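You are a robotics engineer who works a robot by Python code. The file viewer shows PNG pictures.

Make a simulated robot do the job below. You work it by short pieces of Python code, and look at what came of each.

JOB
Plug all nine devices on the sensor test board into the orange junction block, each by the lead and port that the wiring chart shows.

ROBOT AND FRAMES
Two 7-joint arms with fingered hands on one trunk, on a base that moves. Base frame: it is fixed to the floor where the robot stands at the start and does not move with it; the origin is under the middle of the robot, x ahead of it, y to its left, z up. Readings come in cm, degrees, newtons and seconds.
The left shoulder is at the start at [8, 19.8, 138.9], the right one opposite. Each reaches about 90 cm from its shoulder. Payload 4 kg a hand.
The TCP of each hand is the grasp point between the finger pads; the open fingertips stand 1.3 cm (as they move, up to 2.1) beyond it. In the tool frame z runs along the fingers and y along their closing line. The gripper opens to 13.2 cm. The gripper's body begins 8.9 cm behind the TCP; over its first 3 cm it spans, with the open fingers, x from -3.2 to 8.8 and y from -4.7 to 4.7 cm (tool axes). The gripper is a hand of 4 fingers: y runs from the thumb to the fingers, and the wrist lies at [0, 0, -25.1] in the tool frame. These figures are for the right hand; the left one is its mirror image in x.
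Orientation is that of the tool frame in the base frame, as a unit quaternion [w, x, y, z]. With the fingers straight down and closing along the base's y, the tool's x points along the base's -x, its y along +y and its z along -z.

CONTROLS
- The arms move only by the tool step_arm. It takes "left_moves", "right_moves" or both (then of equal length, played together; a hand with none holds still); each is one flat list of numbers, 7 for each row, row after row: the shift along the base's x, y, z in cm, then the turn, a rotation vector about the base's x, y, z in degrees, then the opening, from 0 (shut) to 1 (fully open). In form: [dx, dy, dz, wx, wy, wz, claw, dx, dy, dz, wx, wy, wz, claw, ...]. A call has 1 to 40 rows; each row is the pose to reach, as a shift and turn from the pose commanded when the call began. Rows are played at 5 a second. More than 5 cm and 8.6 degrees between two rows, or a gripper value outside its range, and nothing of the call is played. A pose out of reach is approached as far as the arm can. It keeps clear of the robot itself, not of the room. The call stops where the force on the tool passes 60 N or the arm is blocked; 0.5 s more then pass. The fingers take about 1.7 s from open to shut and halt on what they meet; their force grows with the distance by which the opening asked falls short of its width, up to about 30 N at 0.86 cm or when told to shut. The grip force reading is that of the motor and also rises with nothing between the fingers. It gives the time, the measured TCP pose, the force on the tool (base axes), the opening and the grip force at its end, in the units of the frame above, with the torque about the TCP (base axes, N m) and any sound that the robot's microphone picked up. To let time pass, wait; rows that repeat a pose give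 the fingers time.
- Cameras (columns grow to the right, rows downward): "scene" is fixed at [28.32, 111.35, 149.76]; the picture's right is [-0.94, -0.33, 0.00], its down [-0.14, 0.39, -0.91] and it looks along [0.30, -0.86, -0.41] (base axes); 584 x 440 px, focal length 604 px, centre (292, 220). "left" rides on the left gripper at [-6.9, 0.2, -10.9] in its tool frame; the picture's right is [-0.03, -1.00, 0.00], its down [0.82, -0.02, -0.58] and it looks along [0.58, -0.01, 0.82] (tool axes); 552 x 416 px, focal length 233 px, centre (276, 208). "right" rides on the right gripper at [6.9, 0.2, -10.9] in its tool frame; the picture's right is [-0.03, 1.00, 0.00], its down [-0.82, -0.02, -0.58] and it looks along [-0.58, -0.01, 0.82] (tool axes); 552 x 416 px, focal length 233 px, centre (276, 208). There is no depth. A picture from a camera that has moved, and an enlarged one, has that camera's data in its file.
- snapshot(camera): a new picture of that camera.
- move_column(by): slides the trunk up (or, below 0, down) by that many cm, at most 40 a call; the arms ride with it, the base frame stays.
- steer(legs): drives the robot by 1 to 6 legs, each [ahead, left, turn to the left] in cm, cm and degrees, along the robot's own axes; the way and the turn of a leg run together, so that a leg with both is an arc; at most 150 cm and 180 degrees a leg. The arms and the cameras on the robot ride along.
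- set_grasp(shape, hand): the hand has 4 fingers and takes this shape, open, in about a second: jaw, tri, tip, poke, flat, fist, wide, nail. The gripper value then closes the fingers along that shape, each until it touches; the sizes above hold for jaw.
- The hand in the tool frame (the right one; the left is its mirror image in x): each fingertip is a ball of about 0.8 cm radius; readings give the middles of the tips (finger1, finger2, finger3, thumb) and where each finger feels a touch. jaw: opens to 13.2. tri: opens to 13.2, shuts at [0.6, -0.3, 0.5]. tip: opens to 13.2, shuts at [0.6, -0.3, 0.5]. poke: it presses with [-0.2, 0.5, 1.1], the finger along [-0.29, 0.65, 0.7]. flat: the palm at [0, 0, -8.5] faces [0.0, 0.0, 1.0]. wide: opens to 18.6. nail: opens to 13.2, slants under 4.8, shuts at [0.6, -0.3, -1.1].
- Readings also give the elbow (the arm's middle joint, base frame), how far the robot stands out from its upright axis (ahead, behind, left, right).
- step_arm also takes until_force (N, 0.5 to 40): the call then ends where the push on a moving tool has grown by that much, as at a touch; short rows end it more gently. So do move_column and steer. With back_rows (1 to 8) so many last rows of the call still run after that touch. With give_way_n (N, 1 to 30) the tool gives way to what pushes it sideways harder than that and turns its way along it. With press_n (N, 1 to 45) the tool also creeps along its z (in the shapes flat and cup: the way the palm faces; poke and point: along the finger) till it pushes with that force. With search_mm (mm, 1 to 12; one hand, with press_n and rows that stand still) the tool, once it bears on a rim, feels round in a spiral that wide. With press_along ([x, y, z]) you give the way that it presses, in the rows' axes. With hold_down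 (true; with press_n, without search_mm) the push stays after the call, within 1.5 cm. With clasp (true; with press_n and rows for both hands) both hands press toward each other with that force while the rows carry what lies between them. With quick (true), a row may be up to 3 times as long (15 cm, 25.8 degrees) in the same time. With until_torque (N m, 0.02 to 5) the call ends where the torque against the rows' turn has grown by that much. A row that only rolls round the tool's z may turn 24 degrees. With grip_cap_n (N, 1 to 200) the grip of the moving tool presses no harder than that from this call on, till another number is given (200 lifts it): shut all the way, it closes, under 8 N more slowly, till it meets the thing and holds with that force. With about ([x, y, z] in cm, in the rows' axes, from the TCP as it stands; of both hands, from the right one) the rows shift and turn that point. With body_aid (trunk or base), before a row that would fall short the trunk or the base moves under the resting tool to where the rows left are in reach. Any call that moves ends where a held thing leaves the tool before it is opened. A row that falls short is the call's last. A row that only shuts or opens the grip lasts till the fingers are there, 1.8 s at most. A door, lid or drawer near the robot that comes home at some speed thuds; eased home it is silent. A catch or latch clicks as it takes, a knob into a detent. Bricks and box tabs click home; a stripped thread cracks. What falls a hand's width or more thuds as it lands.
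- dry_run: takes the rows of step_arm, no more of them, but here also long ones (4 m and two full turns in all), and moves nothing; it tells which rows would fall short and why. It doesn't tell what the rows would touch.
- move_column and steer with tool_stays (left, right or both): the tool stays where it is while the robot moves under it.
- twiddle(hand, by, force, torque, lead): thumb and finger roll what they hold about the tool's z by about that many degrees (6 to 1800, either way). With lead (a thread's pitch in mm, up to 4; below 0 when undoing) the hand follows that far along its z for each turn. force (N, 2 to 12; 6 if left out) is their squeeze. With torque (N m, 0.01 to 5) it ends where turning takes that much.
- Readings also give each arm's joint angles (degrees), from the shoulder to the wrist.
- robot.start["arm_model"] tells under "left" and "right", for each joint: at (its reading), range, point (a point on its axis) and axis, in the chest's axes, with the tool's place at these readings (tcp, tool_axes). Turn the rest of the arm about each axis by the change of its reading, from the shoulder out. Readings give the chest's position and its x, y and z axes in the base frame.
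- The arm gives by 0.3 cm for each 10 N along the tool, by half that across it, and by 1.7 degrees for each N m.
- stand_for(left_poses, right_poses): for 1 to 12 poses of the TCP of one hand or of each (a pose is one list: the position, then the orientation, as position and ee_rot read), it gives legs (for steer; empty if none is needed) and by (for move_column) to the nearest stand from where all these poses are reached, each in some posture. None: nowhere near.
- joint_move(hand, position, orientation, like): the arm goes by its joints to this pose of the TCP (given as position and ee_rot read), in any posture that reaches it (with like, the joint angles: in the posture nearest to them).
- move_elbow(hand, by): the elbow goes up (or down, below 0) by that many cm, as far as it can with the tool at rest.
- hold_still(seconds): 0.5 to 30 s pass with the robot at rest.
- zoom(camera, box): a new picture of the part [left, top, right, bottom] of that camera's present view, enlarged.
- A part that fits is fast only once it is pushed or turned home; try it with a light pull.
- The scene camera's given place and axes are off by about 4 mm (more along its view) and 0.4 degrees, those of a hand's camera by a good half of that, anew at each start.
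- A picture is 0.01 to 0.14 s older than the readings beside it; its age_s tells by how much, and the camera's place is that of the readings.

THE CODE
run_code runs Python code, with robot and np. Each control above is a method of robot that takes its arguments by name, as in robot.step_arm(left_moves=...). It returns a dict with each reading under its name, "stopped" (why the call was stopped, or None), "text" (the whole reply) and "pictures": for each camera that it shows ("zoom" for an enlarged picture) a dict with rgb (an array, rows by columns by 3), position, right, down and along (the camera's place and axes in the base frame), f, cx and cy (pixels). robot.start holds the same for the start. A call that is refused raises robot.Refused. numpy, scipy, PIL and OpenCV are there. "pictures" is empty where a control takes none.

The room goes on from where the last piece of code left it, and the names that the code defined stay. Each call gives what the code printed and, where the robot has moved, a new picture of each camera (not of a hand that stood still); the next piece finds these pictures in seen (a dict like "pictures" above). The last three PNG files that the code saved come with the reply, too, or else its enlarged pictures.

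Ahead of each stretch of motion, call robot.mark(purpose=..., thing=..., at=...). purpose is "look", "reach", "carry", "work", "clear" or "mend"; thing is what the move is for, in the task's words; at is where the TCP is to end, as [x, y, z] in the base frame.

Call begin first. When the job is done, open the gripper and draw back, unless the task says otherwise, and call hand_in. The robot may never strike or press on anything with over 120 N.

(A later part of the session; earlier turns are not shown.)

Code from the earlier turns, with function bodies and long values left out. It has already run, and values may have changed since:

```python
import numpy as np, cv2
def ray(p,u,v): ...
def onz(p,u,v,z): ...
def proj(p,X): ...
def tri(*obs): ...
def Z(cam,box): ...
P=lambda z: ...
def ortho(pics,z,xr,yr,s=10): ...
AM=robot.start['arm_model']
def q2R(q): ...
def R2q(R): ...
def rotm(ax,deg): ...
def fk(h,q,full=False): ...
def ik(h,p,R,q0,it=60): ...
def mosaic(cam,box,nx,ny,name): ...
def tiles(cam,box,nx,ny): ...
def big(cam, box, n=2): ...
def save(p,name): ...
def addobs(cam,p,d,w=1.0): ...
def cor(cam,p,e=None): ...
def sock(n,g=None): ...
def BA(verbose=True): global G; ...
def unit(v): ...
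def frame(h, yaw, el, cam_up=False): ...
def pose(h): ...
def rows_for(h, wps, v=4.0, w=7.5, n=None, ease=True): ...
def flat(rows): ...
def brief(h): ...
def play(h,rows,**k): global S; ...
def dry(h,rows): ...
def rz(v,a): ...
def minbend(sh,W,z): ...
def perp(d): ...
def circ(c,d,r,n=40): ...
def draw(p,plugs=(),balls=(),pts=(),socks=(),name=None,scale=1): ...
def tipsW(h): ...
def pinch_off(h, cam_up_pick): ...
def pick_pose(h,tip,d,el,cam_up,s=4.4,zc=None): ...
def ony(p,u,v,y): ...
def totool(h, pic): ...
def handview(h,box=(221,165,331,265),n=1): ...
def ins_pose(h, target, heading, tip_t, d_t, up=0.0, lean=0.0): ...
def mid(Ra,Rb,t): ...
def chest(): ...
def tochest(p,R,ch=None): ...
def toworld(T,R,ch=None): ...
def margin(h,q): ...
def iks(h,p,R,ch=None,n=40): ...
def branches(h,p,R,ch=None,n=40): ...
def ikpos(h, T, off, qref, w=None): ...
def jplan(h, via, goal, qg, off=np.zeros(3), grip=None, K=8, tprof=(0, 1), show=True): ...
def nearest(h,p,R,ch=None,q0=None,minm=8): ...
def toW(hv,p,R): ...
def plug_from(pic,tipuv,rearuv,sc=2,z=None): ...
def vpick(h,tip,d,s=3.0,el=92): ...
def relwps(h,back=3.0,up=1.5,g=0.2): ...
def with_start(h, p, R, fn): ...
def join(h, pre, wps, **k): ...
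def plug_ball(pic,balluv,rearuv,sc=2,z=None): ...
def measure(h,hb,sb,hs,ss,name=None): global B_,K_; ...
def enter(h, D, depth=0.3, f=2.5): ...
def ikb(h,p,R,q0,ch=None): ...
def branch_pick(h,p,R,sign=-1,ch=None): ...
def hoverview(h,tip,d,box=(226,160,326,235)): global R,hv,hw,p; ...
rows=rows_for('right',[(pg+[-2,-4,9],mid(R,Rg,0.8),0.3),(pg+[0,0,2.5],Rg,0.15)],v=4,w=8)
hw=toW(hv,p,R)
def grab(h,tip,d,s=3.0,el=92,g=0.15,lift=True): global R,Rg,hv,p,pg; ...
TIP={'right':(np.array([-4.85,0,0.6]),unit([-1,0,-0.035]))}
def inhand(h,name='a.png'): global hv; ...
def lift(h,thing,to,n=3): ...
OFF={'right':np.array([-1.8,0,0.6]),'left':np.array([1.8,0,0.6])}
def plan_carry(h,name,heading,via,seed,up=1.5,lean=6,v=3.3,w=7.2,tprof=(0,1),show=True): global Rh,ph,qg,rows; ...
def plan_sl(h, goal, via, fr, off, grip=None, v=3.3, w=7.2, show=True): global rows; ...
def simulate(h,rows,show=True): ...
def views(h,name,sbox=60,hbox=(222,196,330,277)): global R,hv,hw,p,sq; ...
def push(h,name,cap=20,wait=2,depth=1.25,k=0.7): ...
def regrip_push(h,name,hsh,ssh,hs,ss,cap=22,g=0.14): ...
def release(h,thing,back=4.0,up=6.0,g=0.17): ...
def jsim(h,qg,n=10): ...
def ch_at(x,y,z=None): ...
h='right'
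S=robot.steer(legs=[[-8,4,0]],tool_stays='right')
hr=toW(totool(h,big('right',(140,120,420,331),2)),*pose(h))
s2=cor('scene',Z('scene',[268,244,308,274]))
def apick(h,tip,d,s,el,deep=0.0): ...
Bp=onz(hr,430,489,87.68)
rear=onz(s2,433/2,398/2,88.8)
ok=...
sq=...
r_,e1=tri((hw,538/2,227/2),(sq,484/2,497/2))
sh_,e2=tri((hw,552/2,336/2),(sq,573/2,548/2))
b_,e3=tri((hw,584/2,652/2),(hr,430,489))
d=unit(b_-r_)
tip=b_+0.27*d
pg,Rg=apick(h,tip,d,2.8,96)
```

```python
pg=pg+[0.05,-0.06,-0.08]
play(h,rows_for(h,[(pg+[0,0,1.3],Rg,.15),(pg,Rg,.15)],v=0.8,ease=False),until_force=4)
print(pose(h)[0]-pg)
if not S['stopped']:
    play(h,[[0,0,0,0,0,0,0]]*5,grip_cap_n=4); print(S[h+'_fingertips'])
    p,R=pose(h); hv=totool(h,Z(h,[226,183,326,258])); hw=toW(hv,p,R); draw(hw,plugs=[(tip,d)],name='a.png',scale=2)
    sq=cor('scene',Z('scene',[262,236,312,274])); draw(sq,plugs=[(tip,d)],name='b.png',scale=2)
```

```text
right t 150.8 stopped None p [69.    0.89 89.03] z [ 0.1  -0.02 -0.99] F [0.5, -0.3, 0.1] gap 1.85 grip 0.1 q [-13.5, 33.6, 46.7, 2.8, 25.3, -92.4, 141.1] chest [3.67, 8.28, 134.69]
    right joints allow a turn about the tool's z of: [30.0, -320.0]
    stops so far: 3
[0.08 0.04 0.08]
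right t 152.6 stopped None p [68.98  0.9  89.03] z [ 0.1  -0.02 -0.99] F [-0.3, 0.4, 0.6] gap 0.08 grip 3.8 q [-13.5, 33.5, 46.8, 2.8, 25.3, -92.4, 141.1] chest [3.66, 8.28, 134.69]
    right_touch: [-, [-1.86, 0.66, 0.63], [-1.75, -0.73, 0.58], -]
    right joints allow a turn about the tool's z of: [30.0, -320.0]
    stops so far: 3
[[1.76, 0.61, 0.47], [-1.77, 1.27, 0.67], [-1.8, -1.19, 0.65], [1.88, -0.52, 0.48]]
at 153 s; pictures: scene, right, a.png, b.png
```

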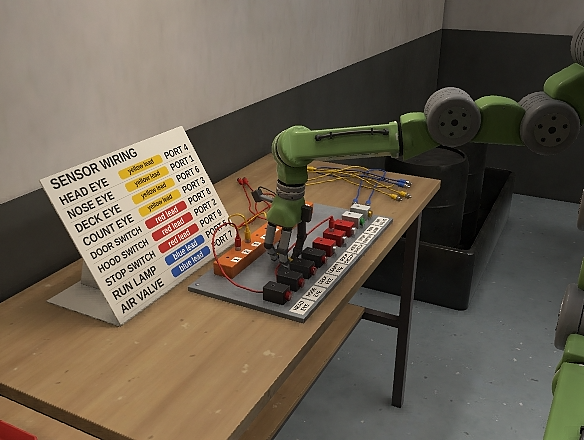

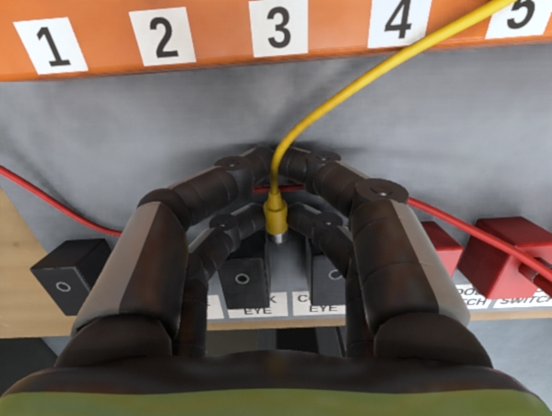

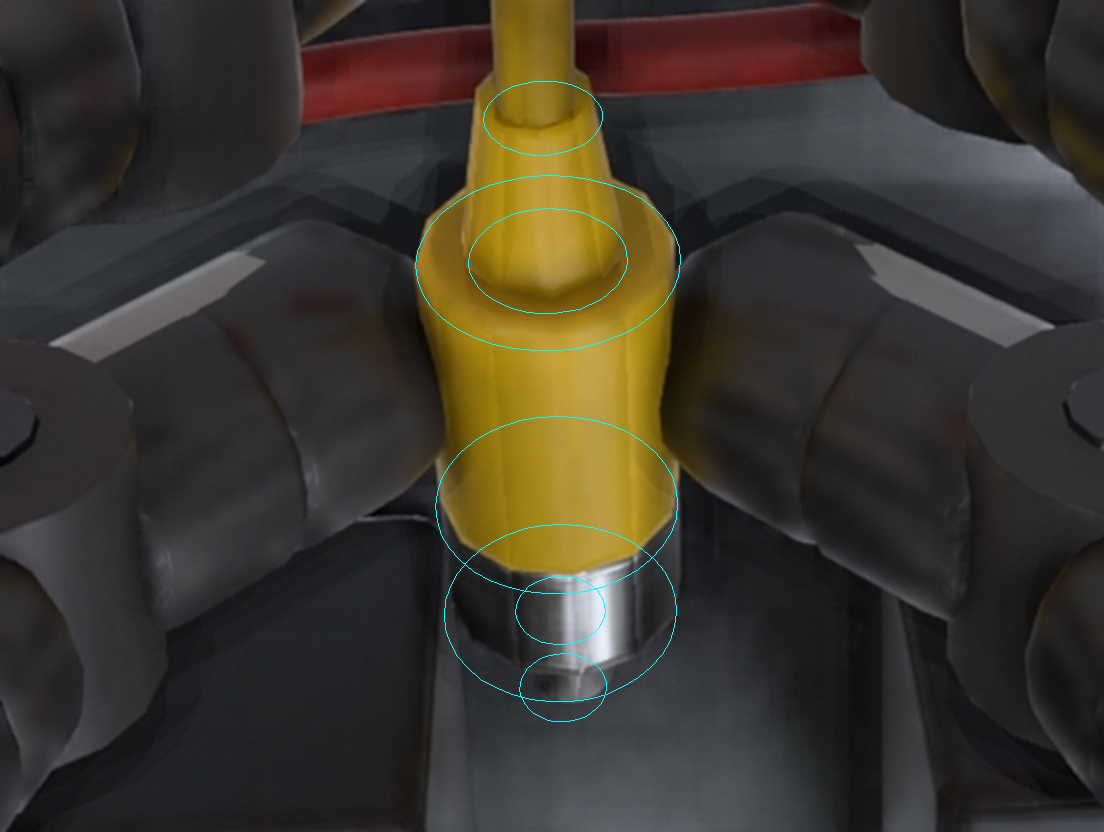

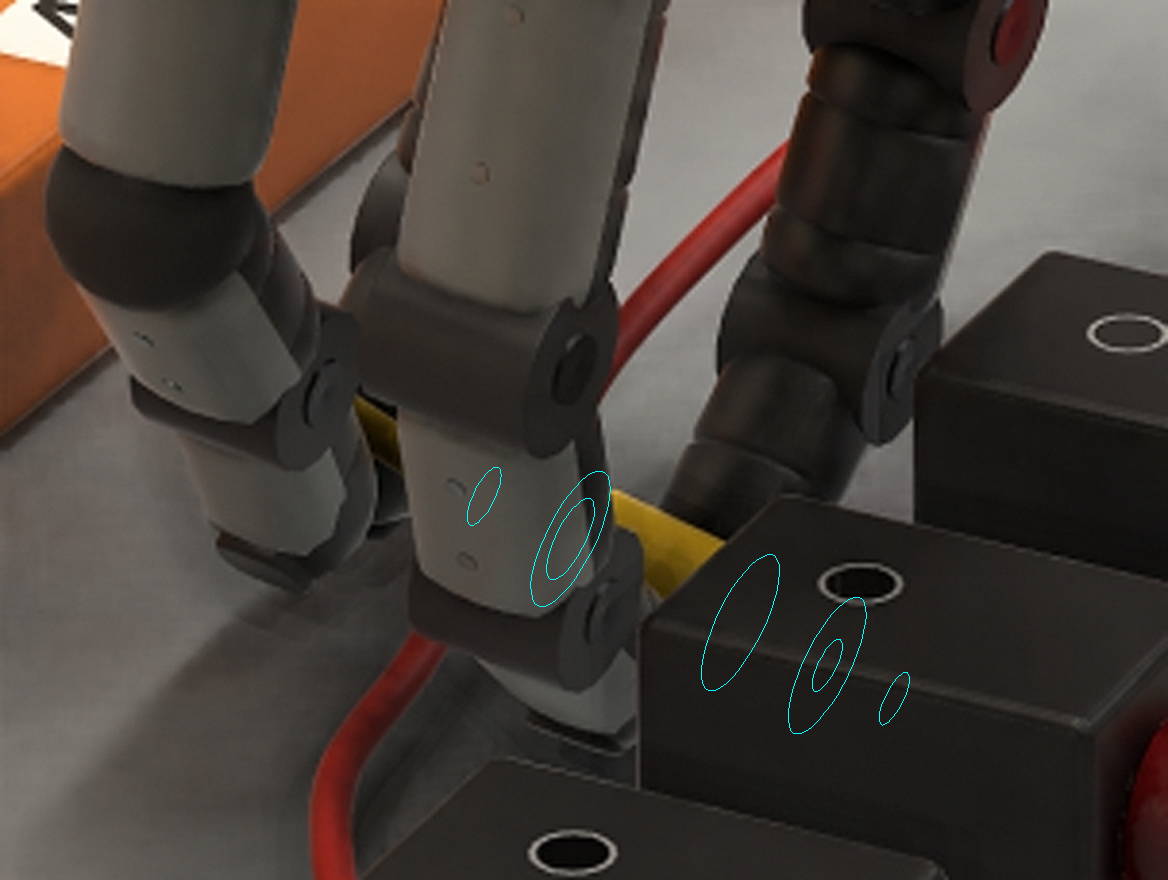

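```python
TIP[h]=(R.T@(tip-d*0.12-p),R.T@d); print(TIP[h])
ph,Rh=ins_pose(h,sock('COUNT'),38,*TIP[h],up=1.3,lean=0); print(ph,Rh[:,2])
c0=p+R@OFF[h]
ok=plan_sl(h,(ph,Rh),[c0+[0.1,0,1.2],c0+[0.6,0,3.8],[69.0,0.8,94.8],[66.2,-0.6,95.0]],[0,0.08,0.5,0.87],OFF[h],v=2.6,w=7.2)
```

```text
(array([-4.57,  0.03,  0.77]), array([-0.99,  0.  ,  0.12]))
[63.37 -1.89 96.15] [ 0.78  0.61 -0.12]
3 [69.58  0.97 93.66] wrist [ 62.8   -0.12 117.81] elb [ 32.86  -6.68 119.98] [-13  17  65  11  26 -92 135] 
6 [69.85  0.87 95.92] wrist [ 56.42  -3.66 116.64] elb [ 26.13  -8.87 115.91] [-10  -7  78  27  27 -76 116] 
9 [69.56  0.57 96.64] wrist [ 51.51  -7.99 111.85] elb [ 20.87 -10.6  112.14] [ -5 -21  75  42  37 -55  87] 
12 [66.82 -0.51 96.88] wrist [ 46.79 -13.14 105.21] elb [ 16.2  -11.67 108.08] [  2 -27  62  57  69 -47  45] 
15 [63.37 -1.89 96.15] wrist [ 43.73 -17.25  99.07] elb [ 14.08 -11.93 105.26] [ 10 -24  47  63 100 -56  15] 
15 rows: every row is in reach
right fingertips at the last pose, as now bent (base frame): [[64.2, -2.0, 98.0], [64.4, -2.8, 94.4], [62.8, -0.8, 94.4], [63.5, -1.1, 98.1]]
at 153 s; pictures: scene
```

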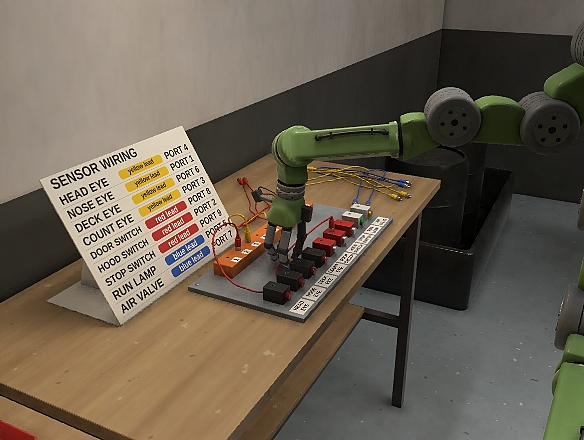

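```python
robot.mark(purpose='carry',thing='yellow lead to COUNT EYE',at=list(map(float,ph)))
play(h,rows); print(S[h+'_fingertips']); views(h,'COUNT')
```

```text
right t 156.1 stopped None p [63.41 -1.94 96.35] z [ 0.78  0.61 -0.12] F [0.0, 0.5, -0.7] gap 0.05 grip 4.0 q [9.8, -25.4, 48.6, 62.0, 99.9, -55.9, 14.6] chest [3.56, 8.19, 134.71]
    right_touch: [-, [-1.96, 0.75, 0.65], [-1.8, -0.73, 0.61], -]
    right joints allow a turn about the tool's z of: [180.0, -190.0]
    stops so far: 3
[[1.76, 0.61, 0.47], [-1.77, 1.27, 0.67], [-1.8, -1.19, 0.65], [1.88, -0.52, 0.48]]
at 156 s; pictures: scene, right, a.png, b.png
```

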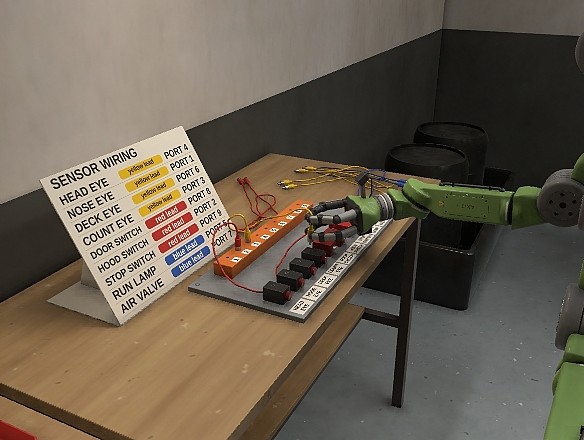

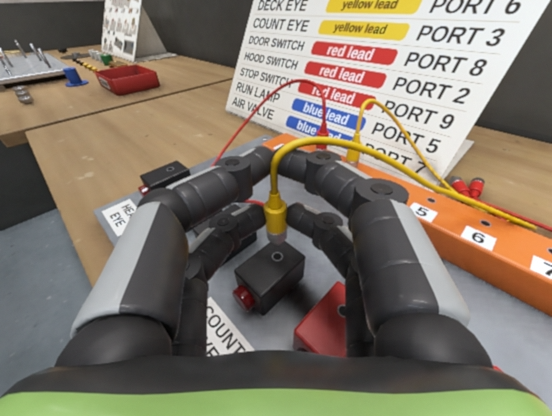

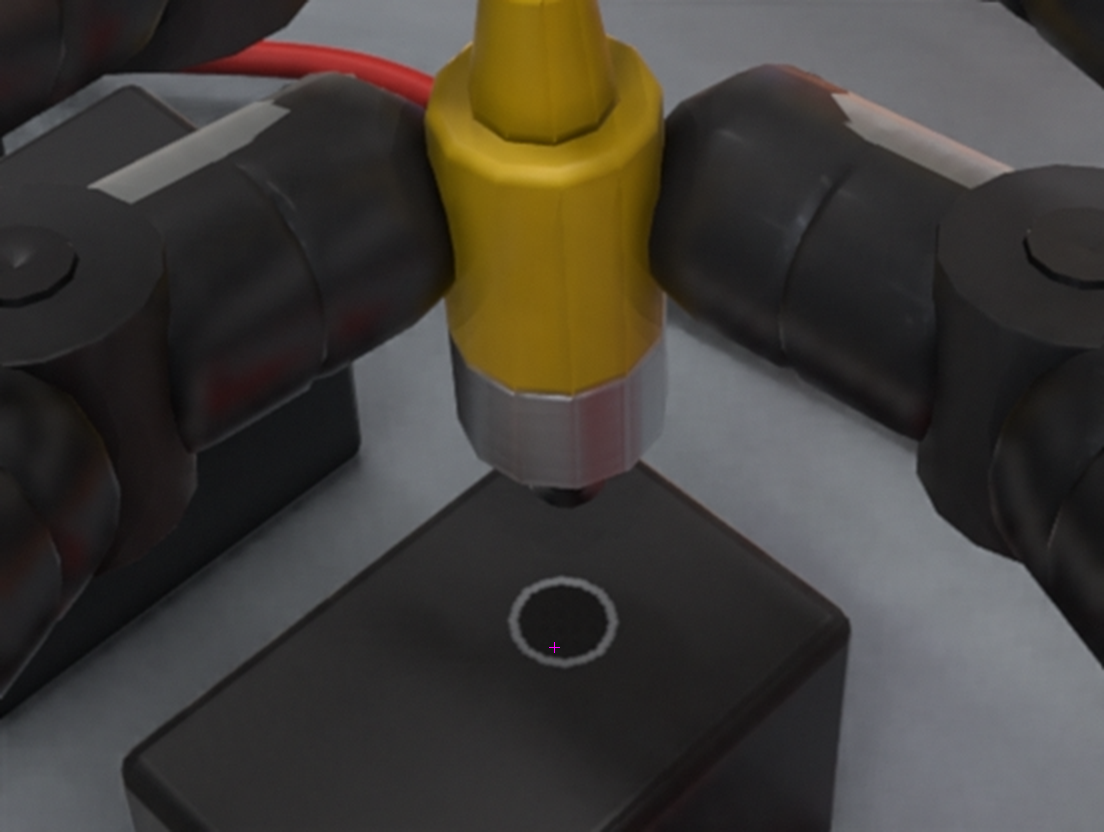

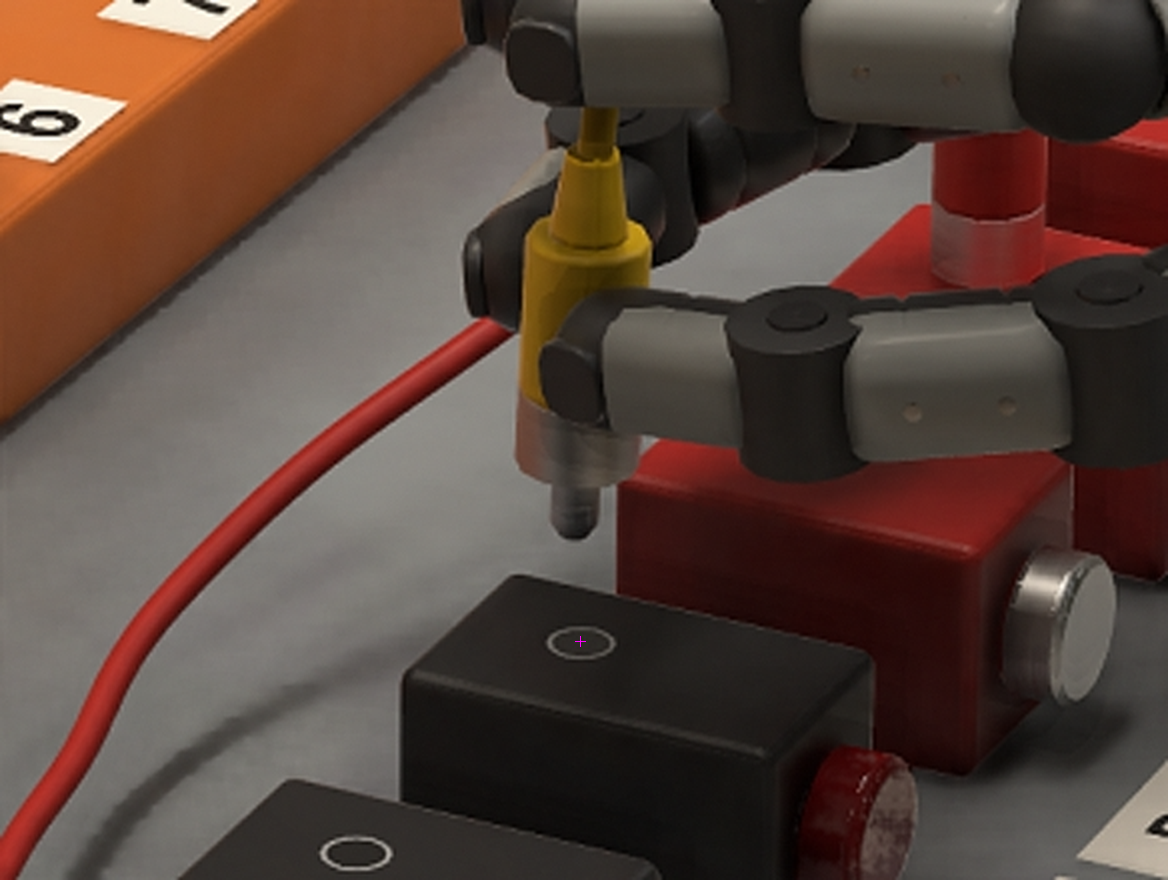

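```python
D=measure(h,(567,467),(574,516),(563,621),(581,642))
robot.mark(purpose='work',thing='plug the yellow lead into COUNT EYE',at=list(map(float,p+D+[0,0,-0.7])))
enter(h,D); views(h,'COUNT')
```

```text
ball [63.74 -1.69 91.86] [0.11, 0.11] tool [-4.41  0.    0.94] socket [63.63 -1.72 90.29] [0.1, 0.1] diff [-0.11 -0.02 -1.58]
right t 158.3 stopped stopped in row 6 (right hand): the force on the tool changed by as much as was asked; the commanded pose now lies on the row's line, as far along as the tool got p [63.1  -1.96 94.71] z [ 0.78  0.61 -0.12] F [0.4, -1.2, 1.6] gap 0.05 grip 4.0 q [9.8, -23.9, 46.1, 60.7, 101.9, -55.8, 11.5] chest [3.53, 8.2, 134.71]
    right_touch: [-, [-1.93, 0.71, 0.61], [-1.91, -0.77, 0.55], -]
    right joints allow a turn about the tool's z of: [180.0, -190.0]
    stops so far: 3
    stopped in row 6 (right hand): the force on the tool changed by as much as was asked; the commanded pose now lies on the row's line, as far along as the tool got
at 158 s; pictures: scene, right, a.png, b.png
```

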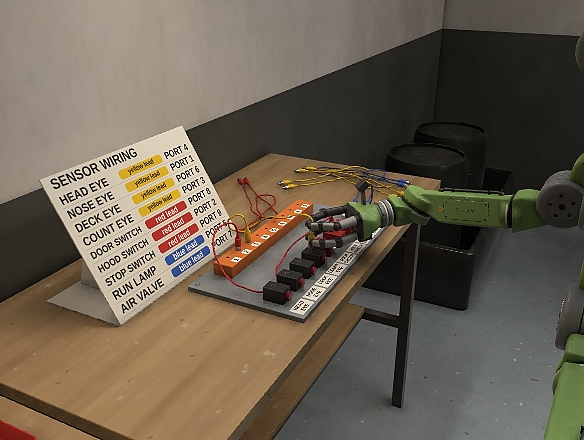

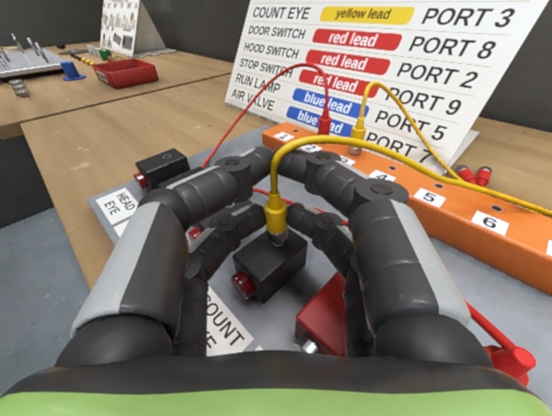

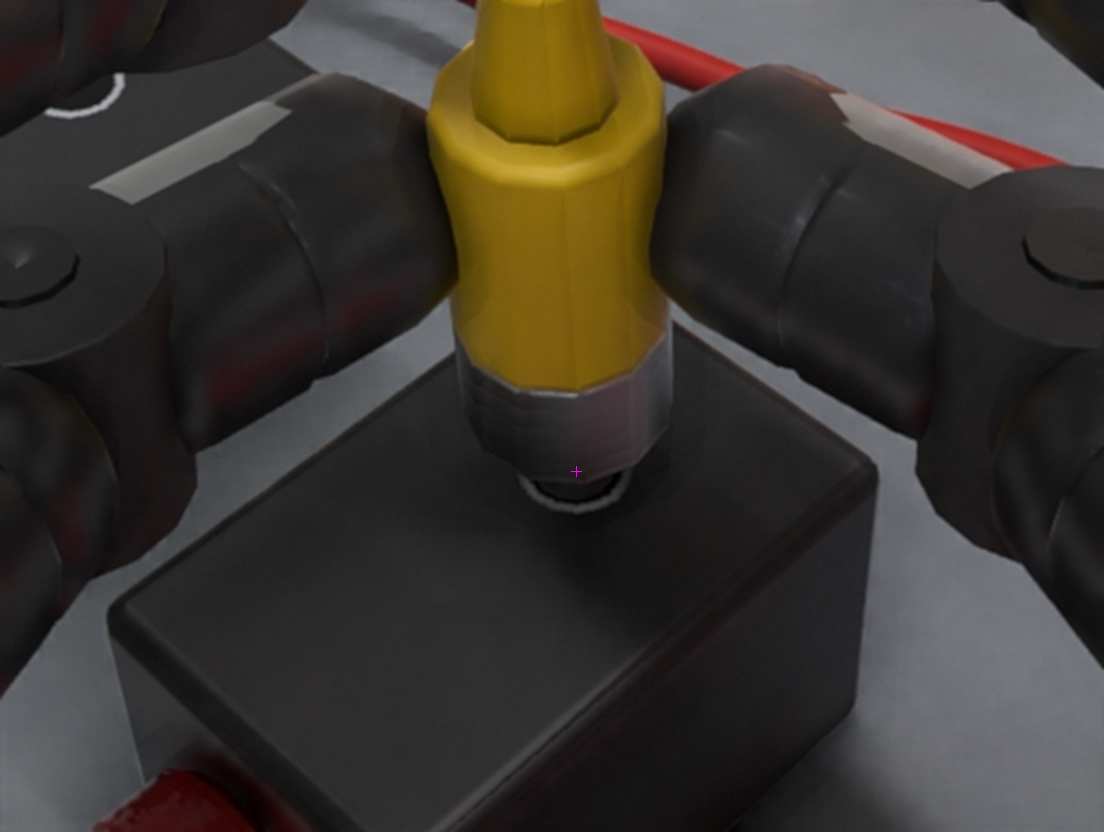

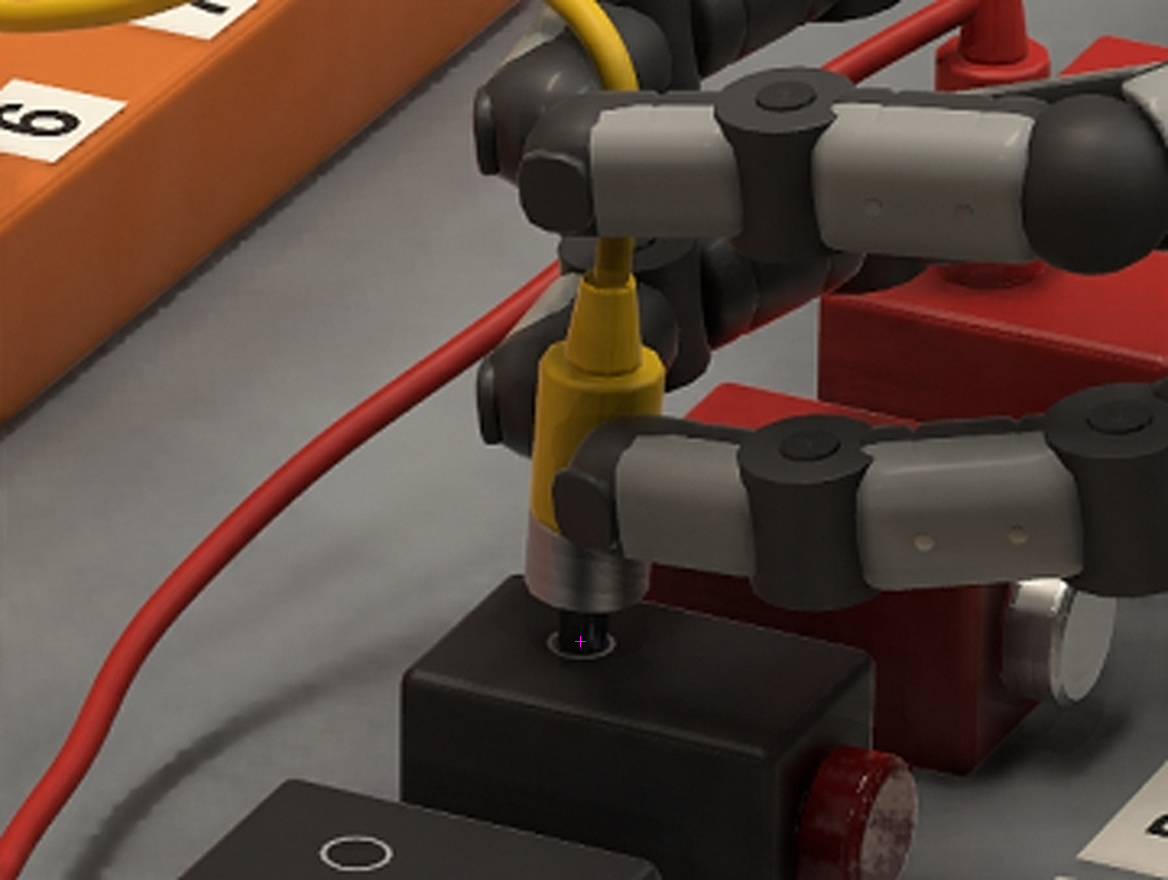

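```python
ok=push(h,'COUNT'); print(ok); views(h,'COUNT')
```

```text
centre by [ 0.06 -0.06  0.  ]
right t 160.4 stopped None p [63.33 -2.02 94.04] z [ 0.78  0.61 -0.11] F [-1.0, 1.0, 8.6] gap 0.1 grip 19.3 q [9.8, -22.4, 44.4, 59.6, 103.5, -55.7, 9.5] chest [3.22, 8.18, 134.68]
    right_touch: [-, [-1.86, 0.83, 0.54], [-1.82, -0.62, 0.52], -]
    right joints allow a turn about the tool's z of: [190.0, -190.0]
    heard: snap
    stops so far: 3
moved [ 0.23 -0.06 -0.67] [[1.85, 0.45, 0.43], [-1.76, 1.15, 0.57], [-1.82, -1.14, 0.5], [1.87, -0.41, 0.31]]
True
at 160 s; pictures: scene, right, a.png, b.png
```

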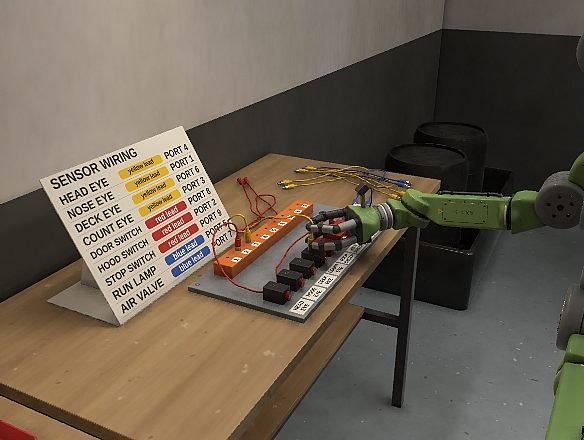

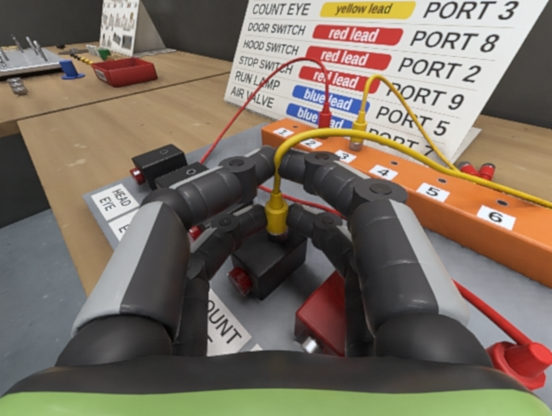

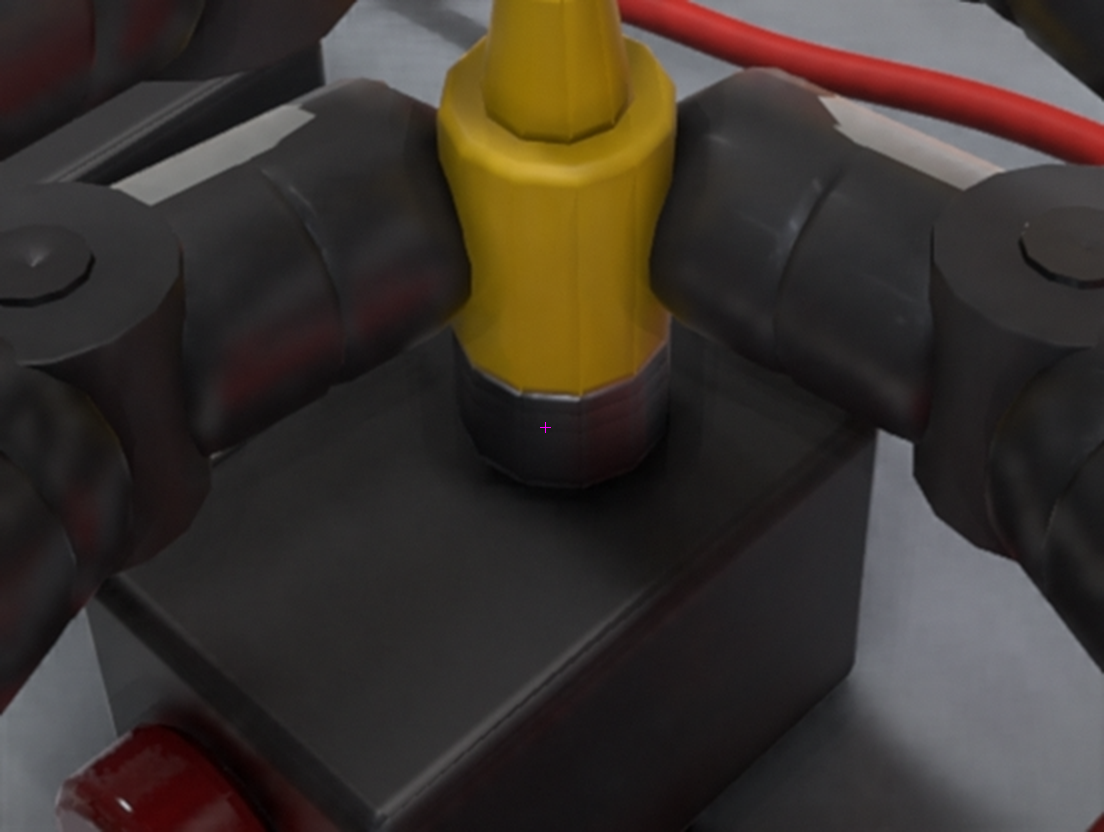

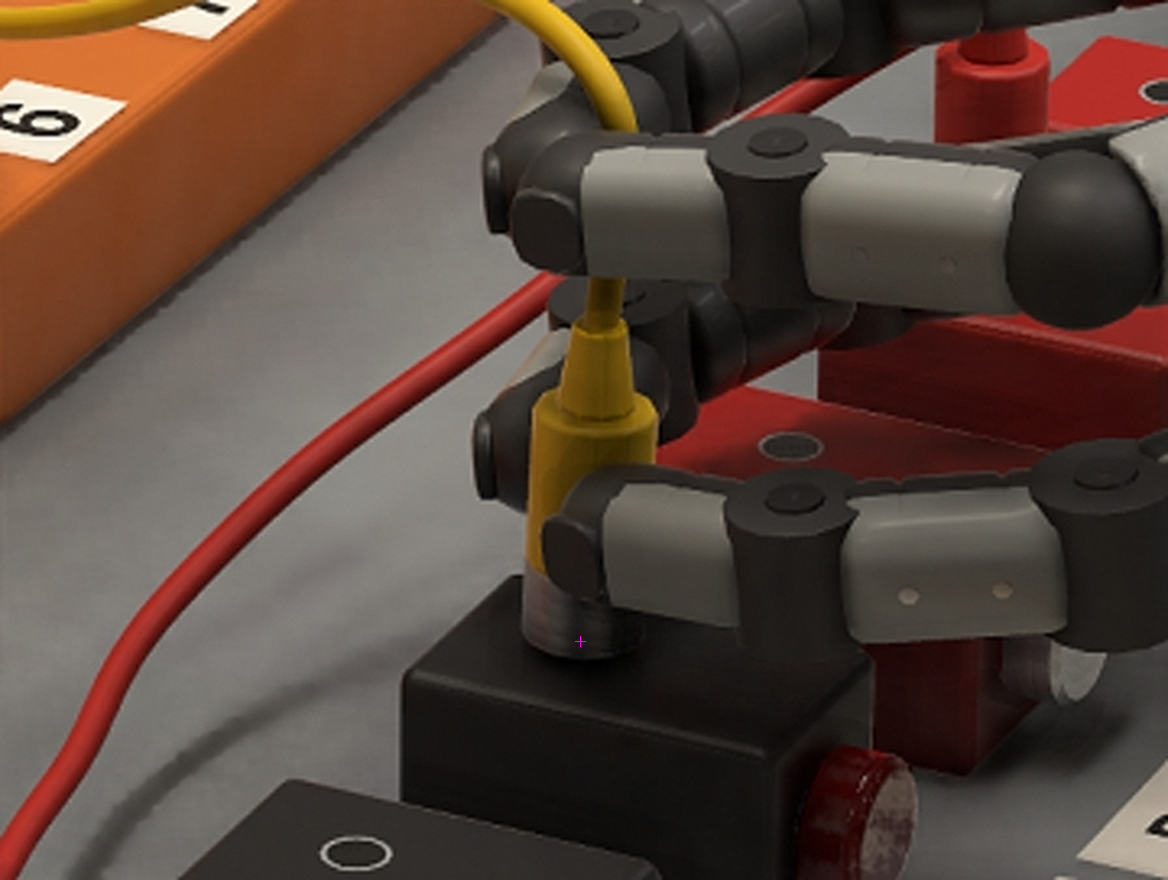

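```python
release(h,'plug in COUNT EYE',back=4,up=6,g=.19)
sc=cor('scene',big('scene',(225,140,425,240),3))
ortho([sc],86.3,(40,105),(-78,-8),s=15).save('a.png'); save(sc,'b.png')
```

```text
right t 162.2 stopped None p [60.   -4.55 99.46] z [ 0.78  0.61 -0.12] F [0.8, 0.1, 0.2] gap 2.45 grip 0.0 q [15.7, -33.9, 53.8, 70.3, 98.6, -63.7, 22.5] chest [3.38, 8.17, 134.68]
    right joints allow a turn about the tool's z of: [80.0, -200.0]
    stops so far: 3
at 162 s; pictures: scene, right, a.png, b.png
```

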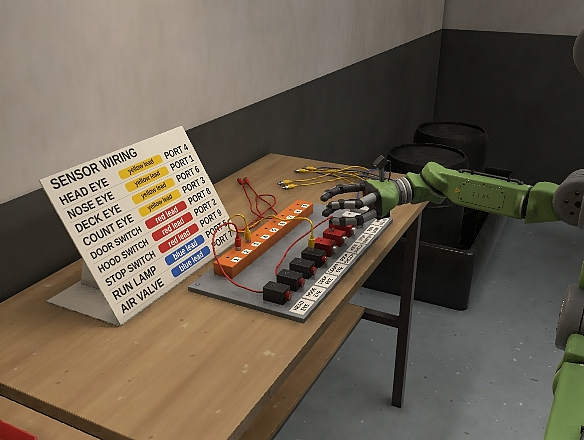

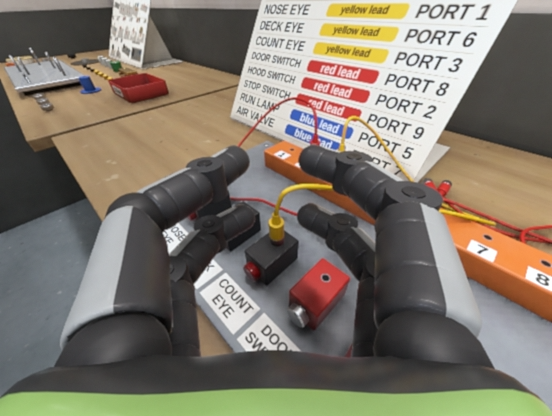

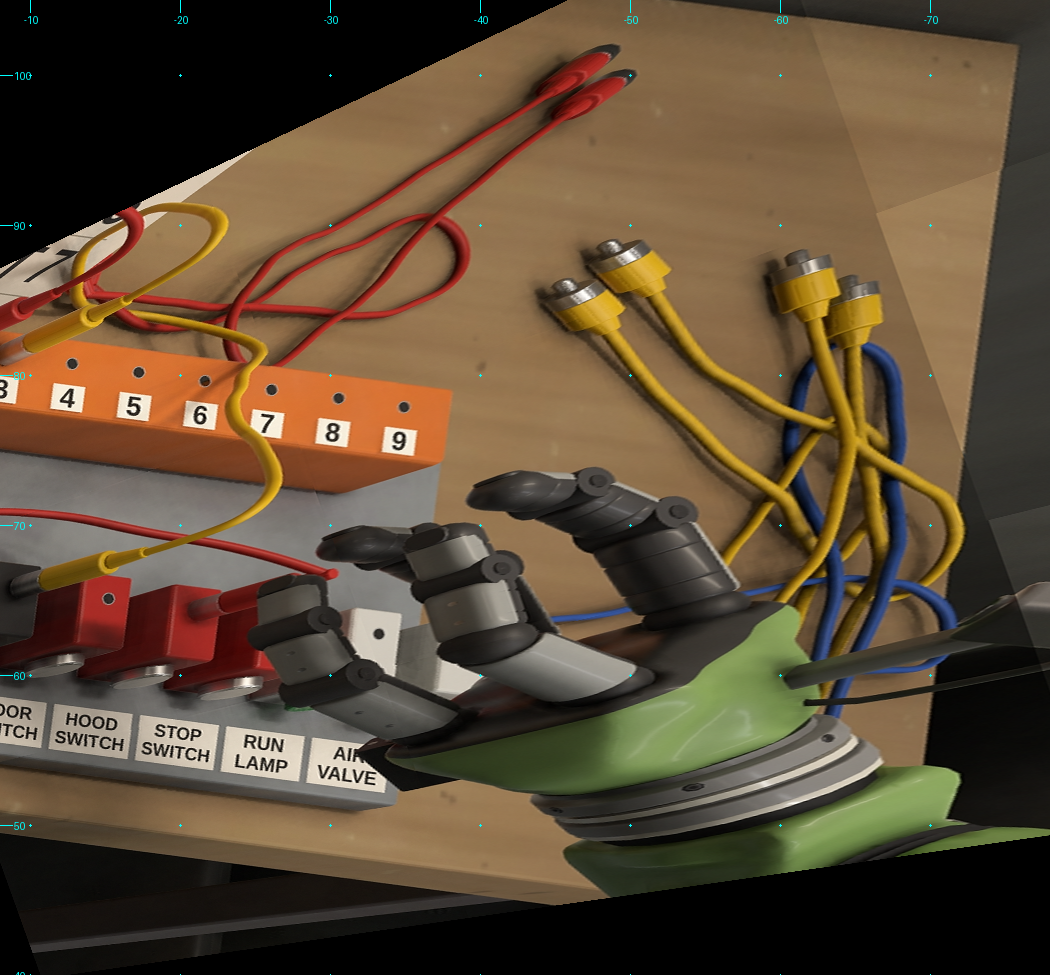

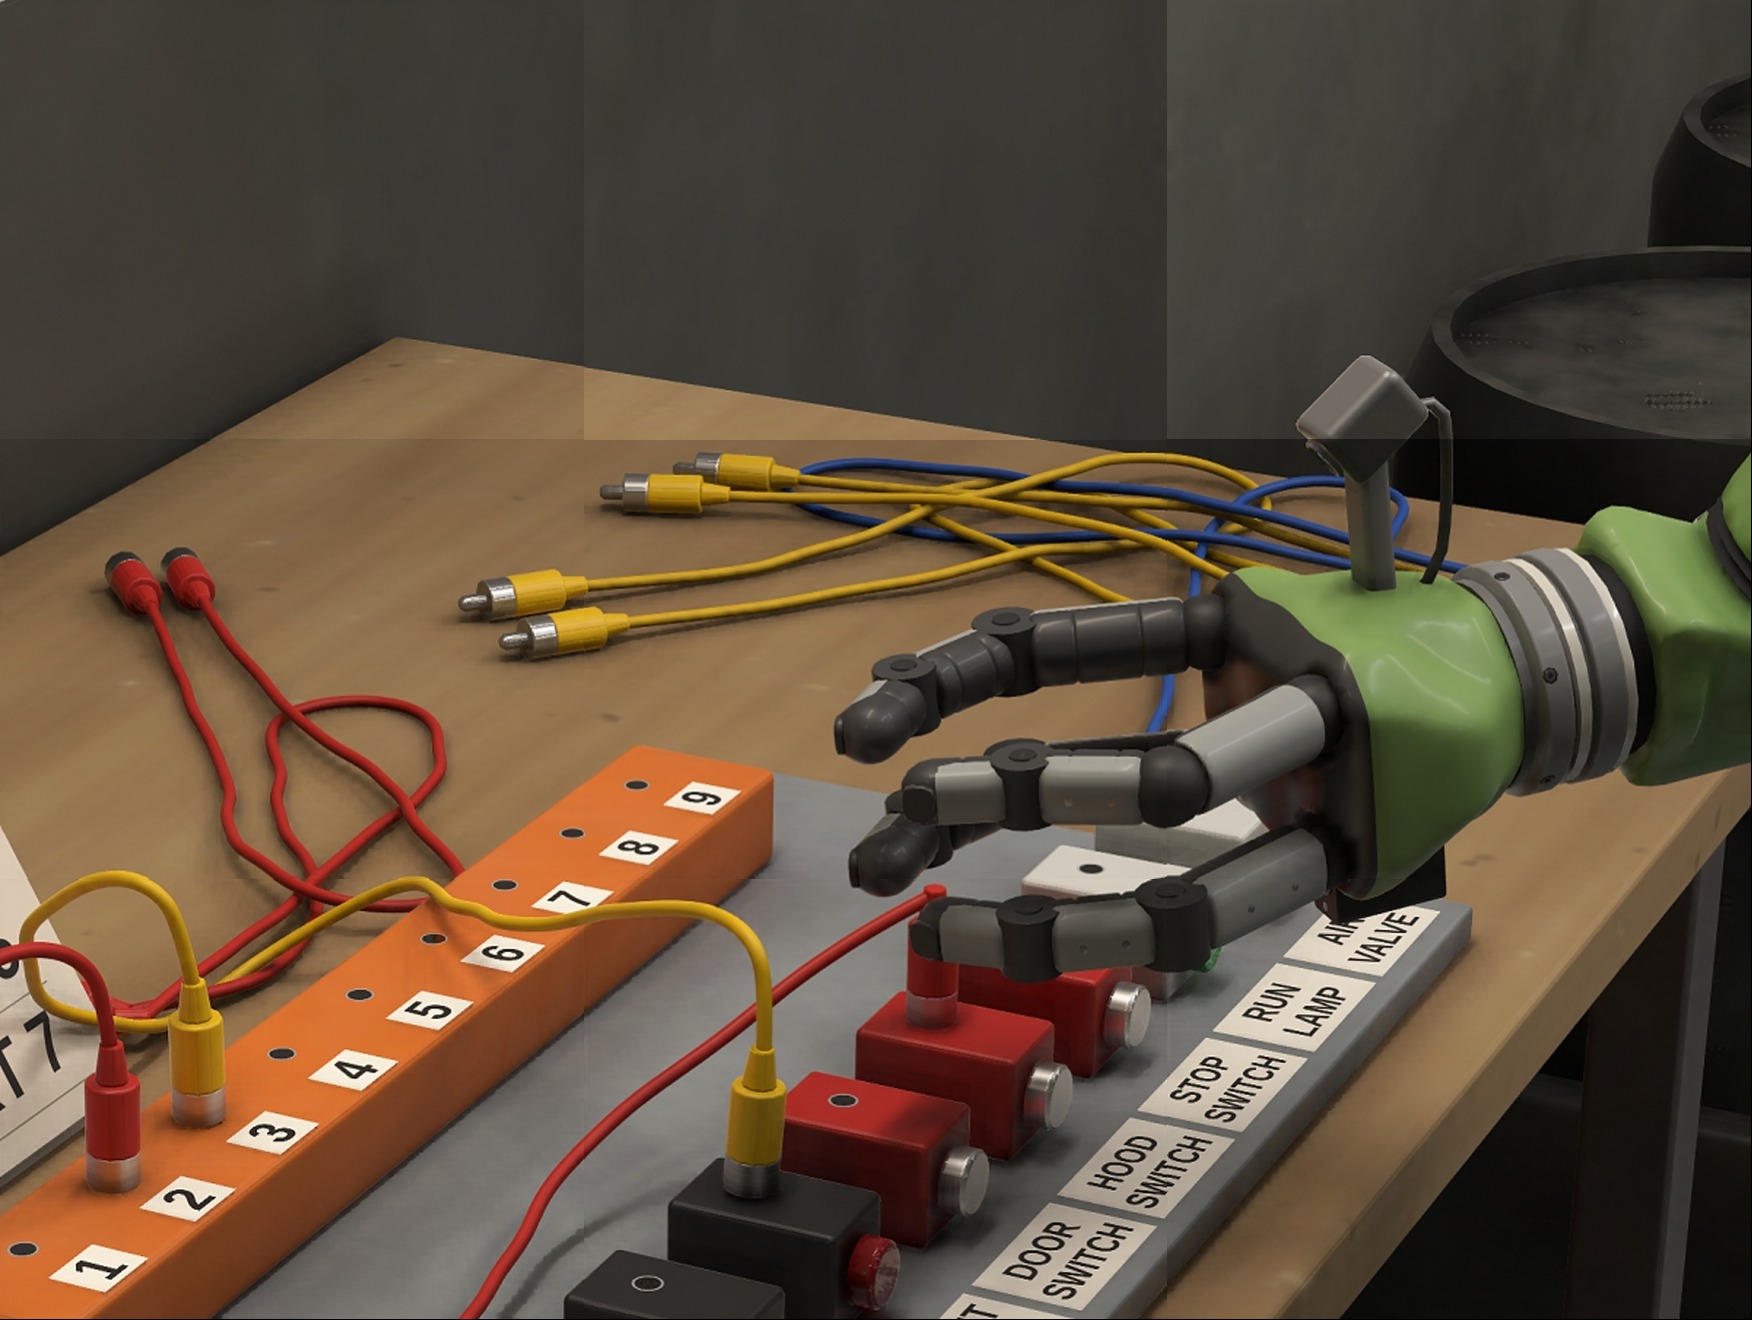

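```python
TIP0=(np.array([-4.75,0,0.62]),np.array([-1,0,0.0]))
def sols_for(name,hd,bx,by,cz,lean=6):
    P_,R_=ins_pose('right',sock(name),hd,*TIP0,up=1.0,lean=lean); ch=ch_at(bx,by,cz); T,Rc=tochest(P_,R_,ch); out=[]
    for s5,s6,s7 in ((100,-55,10),(30,-30,85),(-20,-30,135),(150,-30,-40)):
        for j3 in (0,45,85):
            sh=np.array(AM['right']['point'][1]); W=T-25.1*Rc[:,2]-sh
            q,e=ik('right',T,Rc,[-np.degrees(np.arctan2(W[1],W[0])),-10,j3,60,s5,s6,s7])
            if e<0.1 and q[5]<-22 and margin('right',q).min()>8 and not(q[1]<-35 and q[0]>-15): out.append(q)
    return out
for name,hd in ((1,-7),('DECK',5),('DOOR',5),('HEAD',5),('STOP',5),('RUN',5)):
    for cz in (134,122,110):
        for b in ((0,0),(10,0),(0,15),(10,15),(0,30),(10,30)):
            o=sols_for(name,hd,*b,cz)
            if o:
                q=min(o,key=lambda q:abs(q[4]-70)); print(name,hd,cz,b,len(o),np.round(q).astype(int))
```

```text
1 -7 122 (0, 15) 7 [-18  20  15  69 -43 -37 150]
1 -7 122 (10, 15) 7 [-22   0  22  89 -38 -46 148]
1 -7 122 (0, 30) 3 [  0  14  19  73 -11 -27 114]
1 -7 122 (10, 30) 5 [  0  -7  26  93  -6 -33 112]
1 -7 110 (0, 0) 5 [-33  37  18  59 -43 -57 157]
1 -7 110 (10, 0) 7 [-40  18  27  78 -38 -69 154]
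1 -7 110 (0, 15) 8 [-18  22  26  74 -23 -52 135]
1 -7 110 (10, 15) 8 [-22   2  34  93 -21 -62 135]
1 -7 110 (0, 30) 8 [  0  16  29  79   1 -47 111]
1 -7 110 (10, 30) 6 [  0  -4  37  98   5 -56 112]
DECK 5 134 (0, 30) 12 [ 15  -6   6  93  72 -26  30]
DECK 5 134 (10, 30) 7 [ 22 -21   3 109  82 -33  24]
DECK 5 122 (0, 0) 7 [-34  -3  23  92 -37 -46 147]
DECK 5 122 (10, 0) 4 [-45 -18  26 105 -43 -57 157]
DECK 5 122 (0, 15) 5 [-11 -16  28 100  -4 -34 111]
DECK 5 122 (10, 15) 9 [-16 -33  27 117 -15 -34 121]
DECK 5 122 (0, 30) 7 [ 15 -34  63  73  56 -32  51]
DECK 5 122 (10, 30) 2 [ 22 -31  26 117  58 -45  59]
DECK 5 110 (0, 0) 9 [-34   0  35  96 -20 -63 134]
DECK 5 110 (10, 0) 7 [-45 -14  38 111 -26 -73 141]
DECK 5 110 (0, 15) 5 [-11 -12  39 106   7 -58 112]
DECK 5 110 (10, 15) 5 [-16 -32  43 123   1 -60 117]
DECK 5 110 (0, 30) 5 [ 15 -32  72  81  44 -50  77]
DECK 5 110 (10, 30) 2 [ 22 -31  44 121  51 -65  84]
DOOR 5 134 (10, 15) 6 [ 14 -23  -1 115  75 -23  25]
DOOR 5 134 (0, 30) 12 [ 34   0   7  86  90 -46  23]
DOOR 5 134 (10, 30) 9 [ 45 -15   9  99  96 -59  25]
DOOR 5 122 (0, 0) 7 [-18 -16  27 102 -17 -37 124]
DOOR 5 122 (10, 0) 7 [-27 -33  26 118 -30 -40 137]
DOOR 5 122 (0, 15) 4 [  9 -32  51  87  41 -31  67]
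DOOR 5 122 (10, 15) 1 [ 14 -35  24 122  46 -38  66]
DOOR 5 122 (0, 30) 10 [ 34  -6  22  96  72 -55  53]
DOOR 5 122 (10, 30) 5 [ 45 -20  24 110  83 -67  51]
DOOR 5 110 (0, 0) 5 [-18 -12  39 107  -1 -60 119]
DOOR 5 110 (10, 0) 5 [-27 -31  42 123 -10 -63 126]
DOOR 5 110 (0, 15) 4 [  9 -14  39 110  35 -61  93]
DOOR 5 110 (10, 15) 1 [ 14 -34  42 127  41 -62  90]
DOOR 5 110 (0, 30) 9 [ 34 -30  83  64  70 -58  58]
DOOR 5 110 (10, 30) 4 [ 45 -19  40 114  78 -80  77]
HEAD 5 122 (0, 0) 2 [-45  14  18  75 -49 -53 163]
HEAD 5 122 (0, 15) 7 [-28  -4  24  93 -31 -42 139]
HEAD 5 122 (10, 15) 7 [-37 -20  26 107 -38 -50 149]
HEAD 5 122 (0, 30) 5 [ -5 -14  27  99  10 -33  98]
HEAD 5 122 (10, 30) 2 [ -6 -32  27 116   5 -32 101]
HEAD 5 110 (0, 0) 7 [-45  16  28  80 -33 -64 148]
HEAD 5 110 (10, 0) 7 [-55   4  33  93 -36 -76 152]
HEAD 5 110 (0, 15) 8 [-28  -2  36  97 -14 -60 128]
HEAD 5 110 (10, 15) 8 [-37 -17  39 113 -20 -69 135]
HEAD 5 110 (0, 30) 5 [ -4 -10  38 105  16 -57 105]
HEAD 5 110 (10, 30) 2 [ -6 -30  43 122  14 -59 107]
STOP 5 134 (0, 15) 12 [ 30  -6   7  92  86 -41  24]
STOP 5 134 (10, 15) 8 [ 41 -20   7 105  94 -55  23]
STOP 5 134 (0, 30) 12 [ 48  11   6  71 100 -62  20]
STOP 5 134 (10, 30) 12 [ 59  -1  10  83 104 -76  26]
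STOP 5 122 (0, 0) 3 [  2 -32  45  96  25 -30  81]
STOP 5 122 (0, 15) 9 [ 30 -24  45  87  70 -49  49]
STOP 5 122 (10, 15) 3 [ 41 -27  24 116  80 -63  51]
STOP 5 122 (0, 30) 12 [ 48   6  20  84  88 -68  46]
STOP 5 122 (10, 30) 11 [ 59  -6  23  95  97 -82  50]
STOP 5 110 (0, 0) 3 [  2 -18  40 113  26 -60  99]
STOP 5 110 (0, 15) 6 [ 30 -35  79  76  64 -57  64]
STOP 5 110 (10, 15) 3 [ 41 -26  41 120  74 -77  78]
STOP 5 110 (0, 30) 9 [ 48   8  32  87  82 -77  68]
STOP 5 110 (10, 30) 9 [ 59  -4  37  98  94 -90  72]
RUN 5 134 (0, 0) 7 [ 14 -12   5 100  70 -24  32]
RUN 5 134 (10, 0) 4 [ 21 -25  -2 117  84 -31  20]
RUN 5 134 (0, 15) 12 [ 38  -2   8  87  92 -51  23]
RUN 5 134 (10, 15) 9 [ 51 -15  10  98  99 -66  25]
RUN 5 134 (0, 30) 12 [ 53  20   4  61 104 -68  17]
RUN 5 134 (10, 30) 12 [ 64   8   9  73 107 -82  26]
RUN 5 122 (0, 0) 4 [ 14 -35  50  92  49 -35  61]
RUN 5 122 (0, 15) 9 [ 38  -7  23  97  77 -60  52]
RUN 5 122 (10, 15) 6 [ 51 -21  24 110  89 -73  51]
RUN 5 122 (0, 30) 12 [ 53  14  17  75  93 -73  43]
RUN 5 122 (10, 30) 12 [ 64   3  21  86 102 -87  49]
RUN 5 110 (0, 0) 3 [ 14 -18  40 113  41 -62  90]
RUN 5 110 (0, 15) 9 [ 38  -5  36 101  71 -73  75]
RUN 5 110 (10, 15) 4 [ 51 -19  40 114  85 -84  76]
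RUN 5 110 (0, 30) 12 [ 53  16  29  79  88 -80  64]
RUN 5 110 (10, 30) 9 [ 64   5  34  90 100 -93  69]
at 162 s; pictures: none, as the robot has not moved
```

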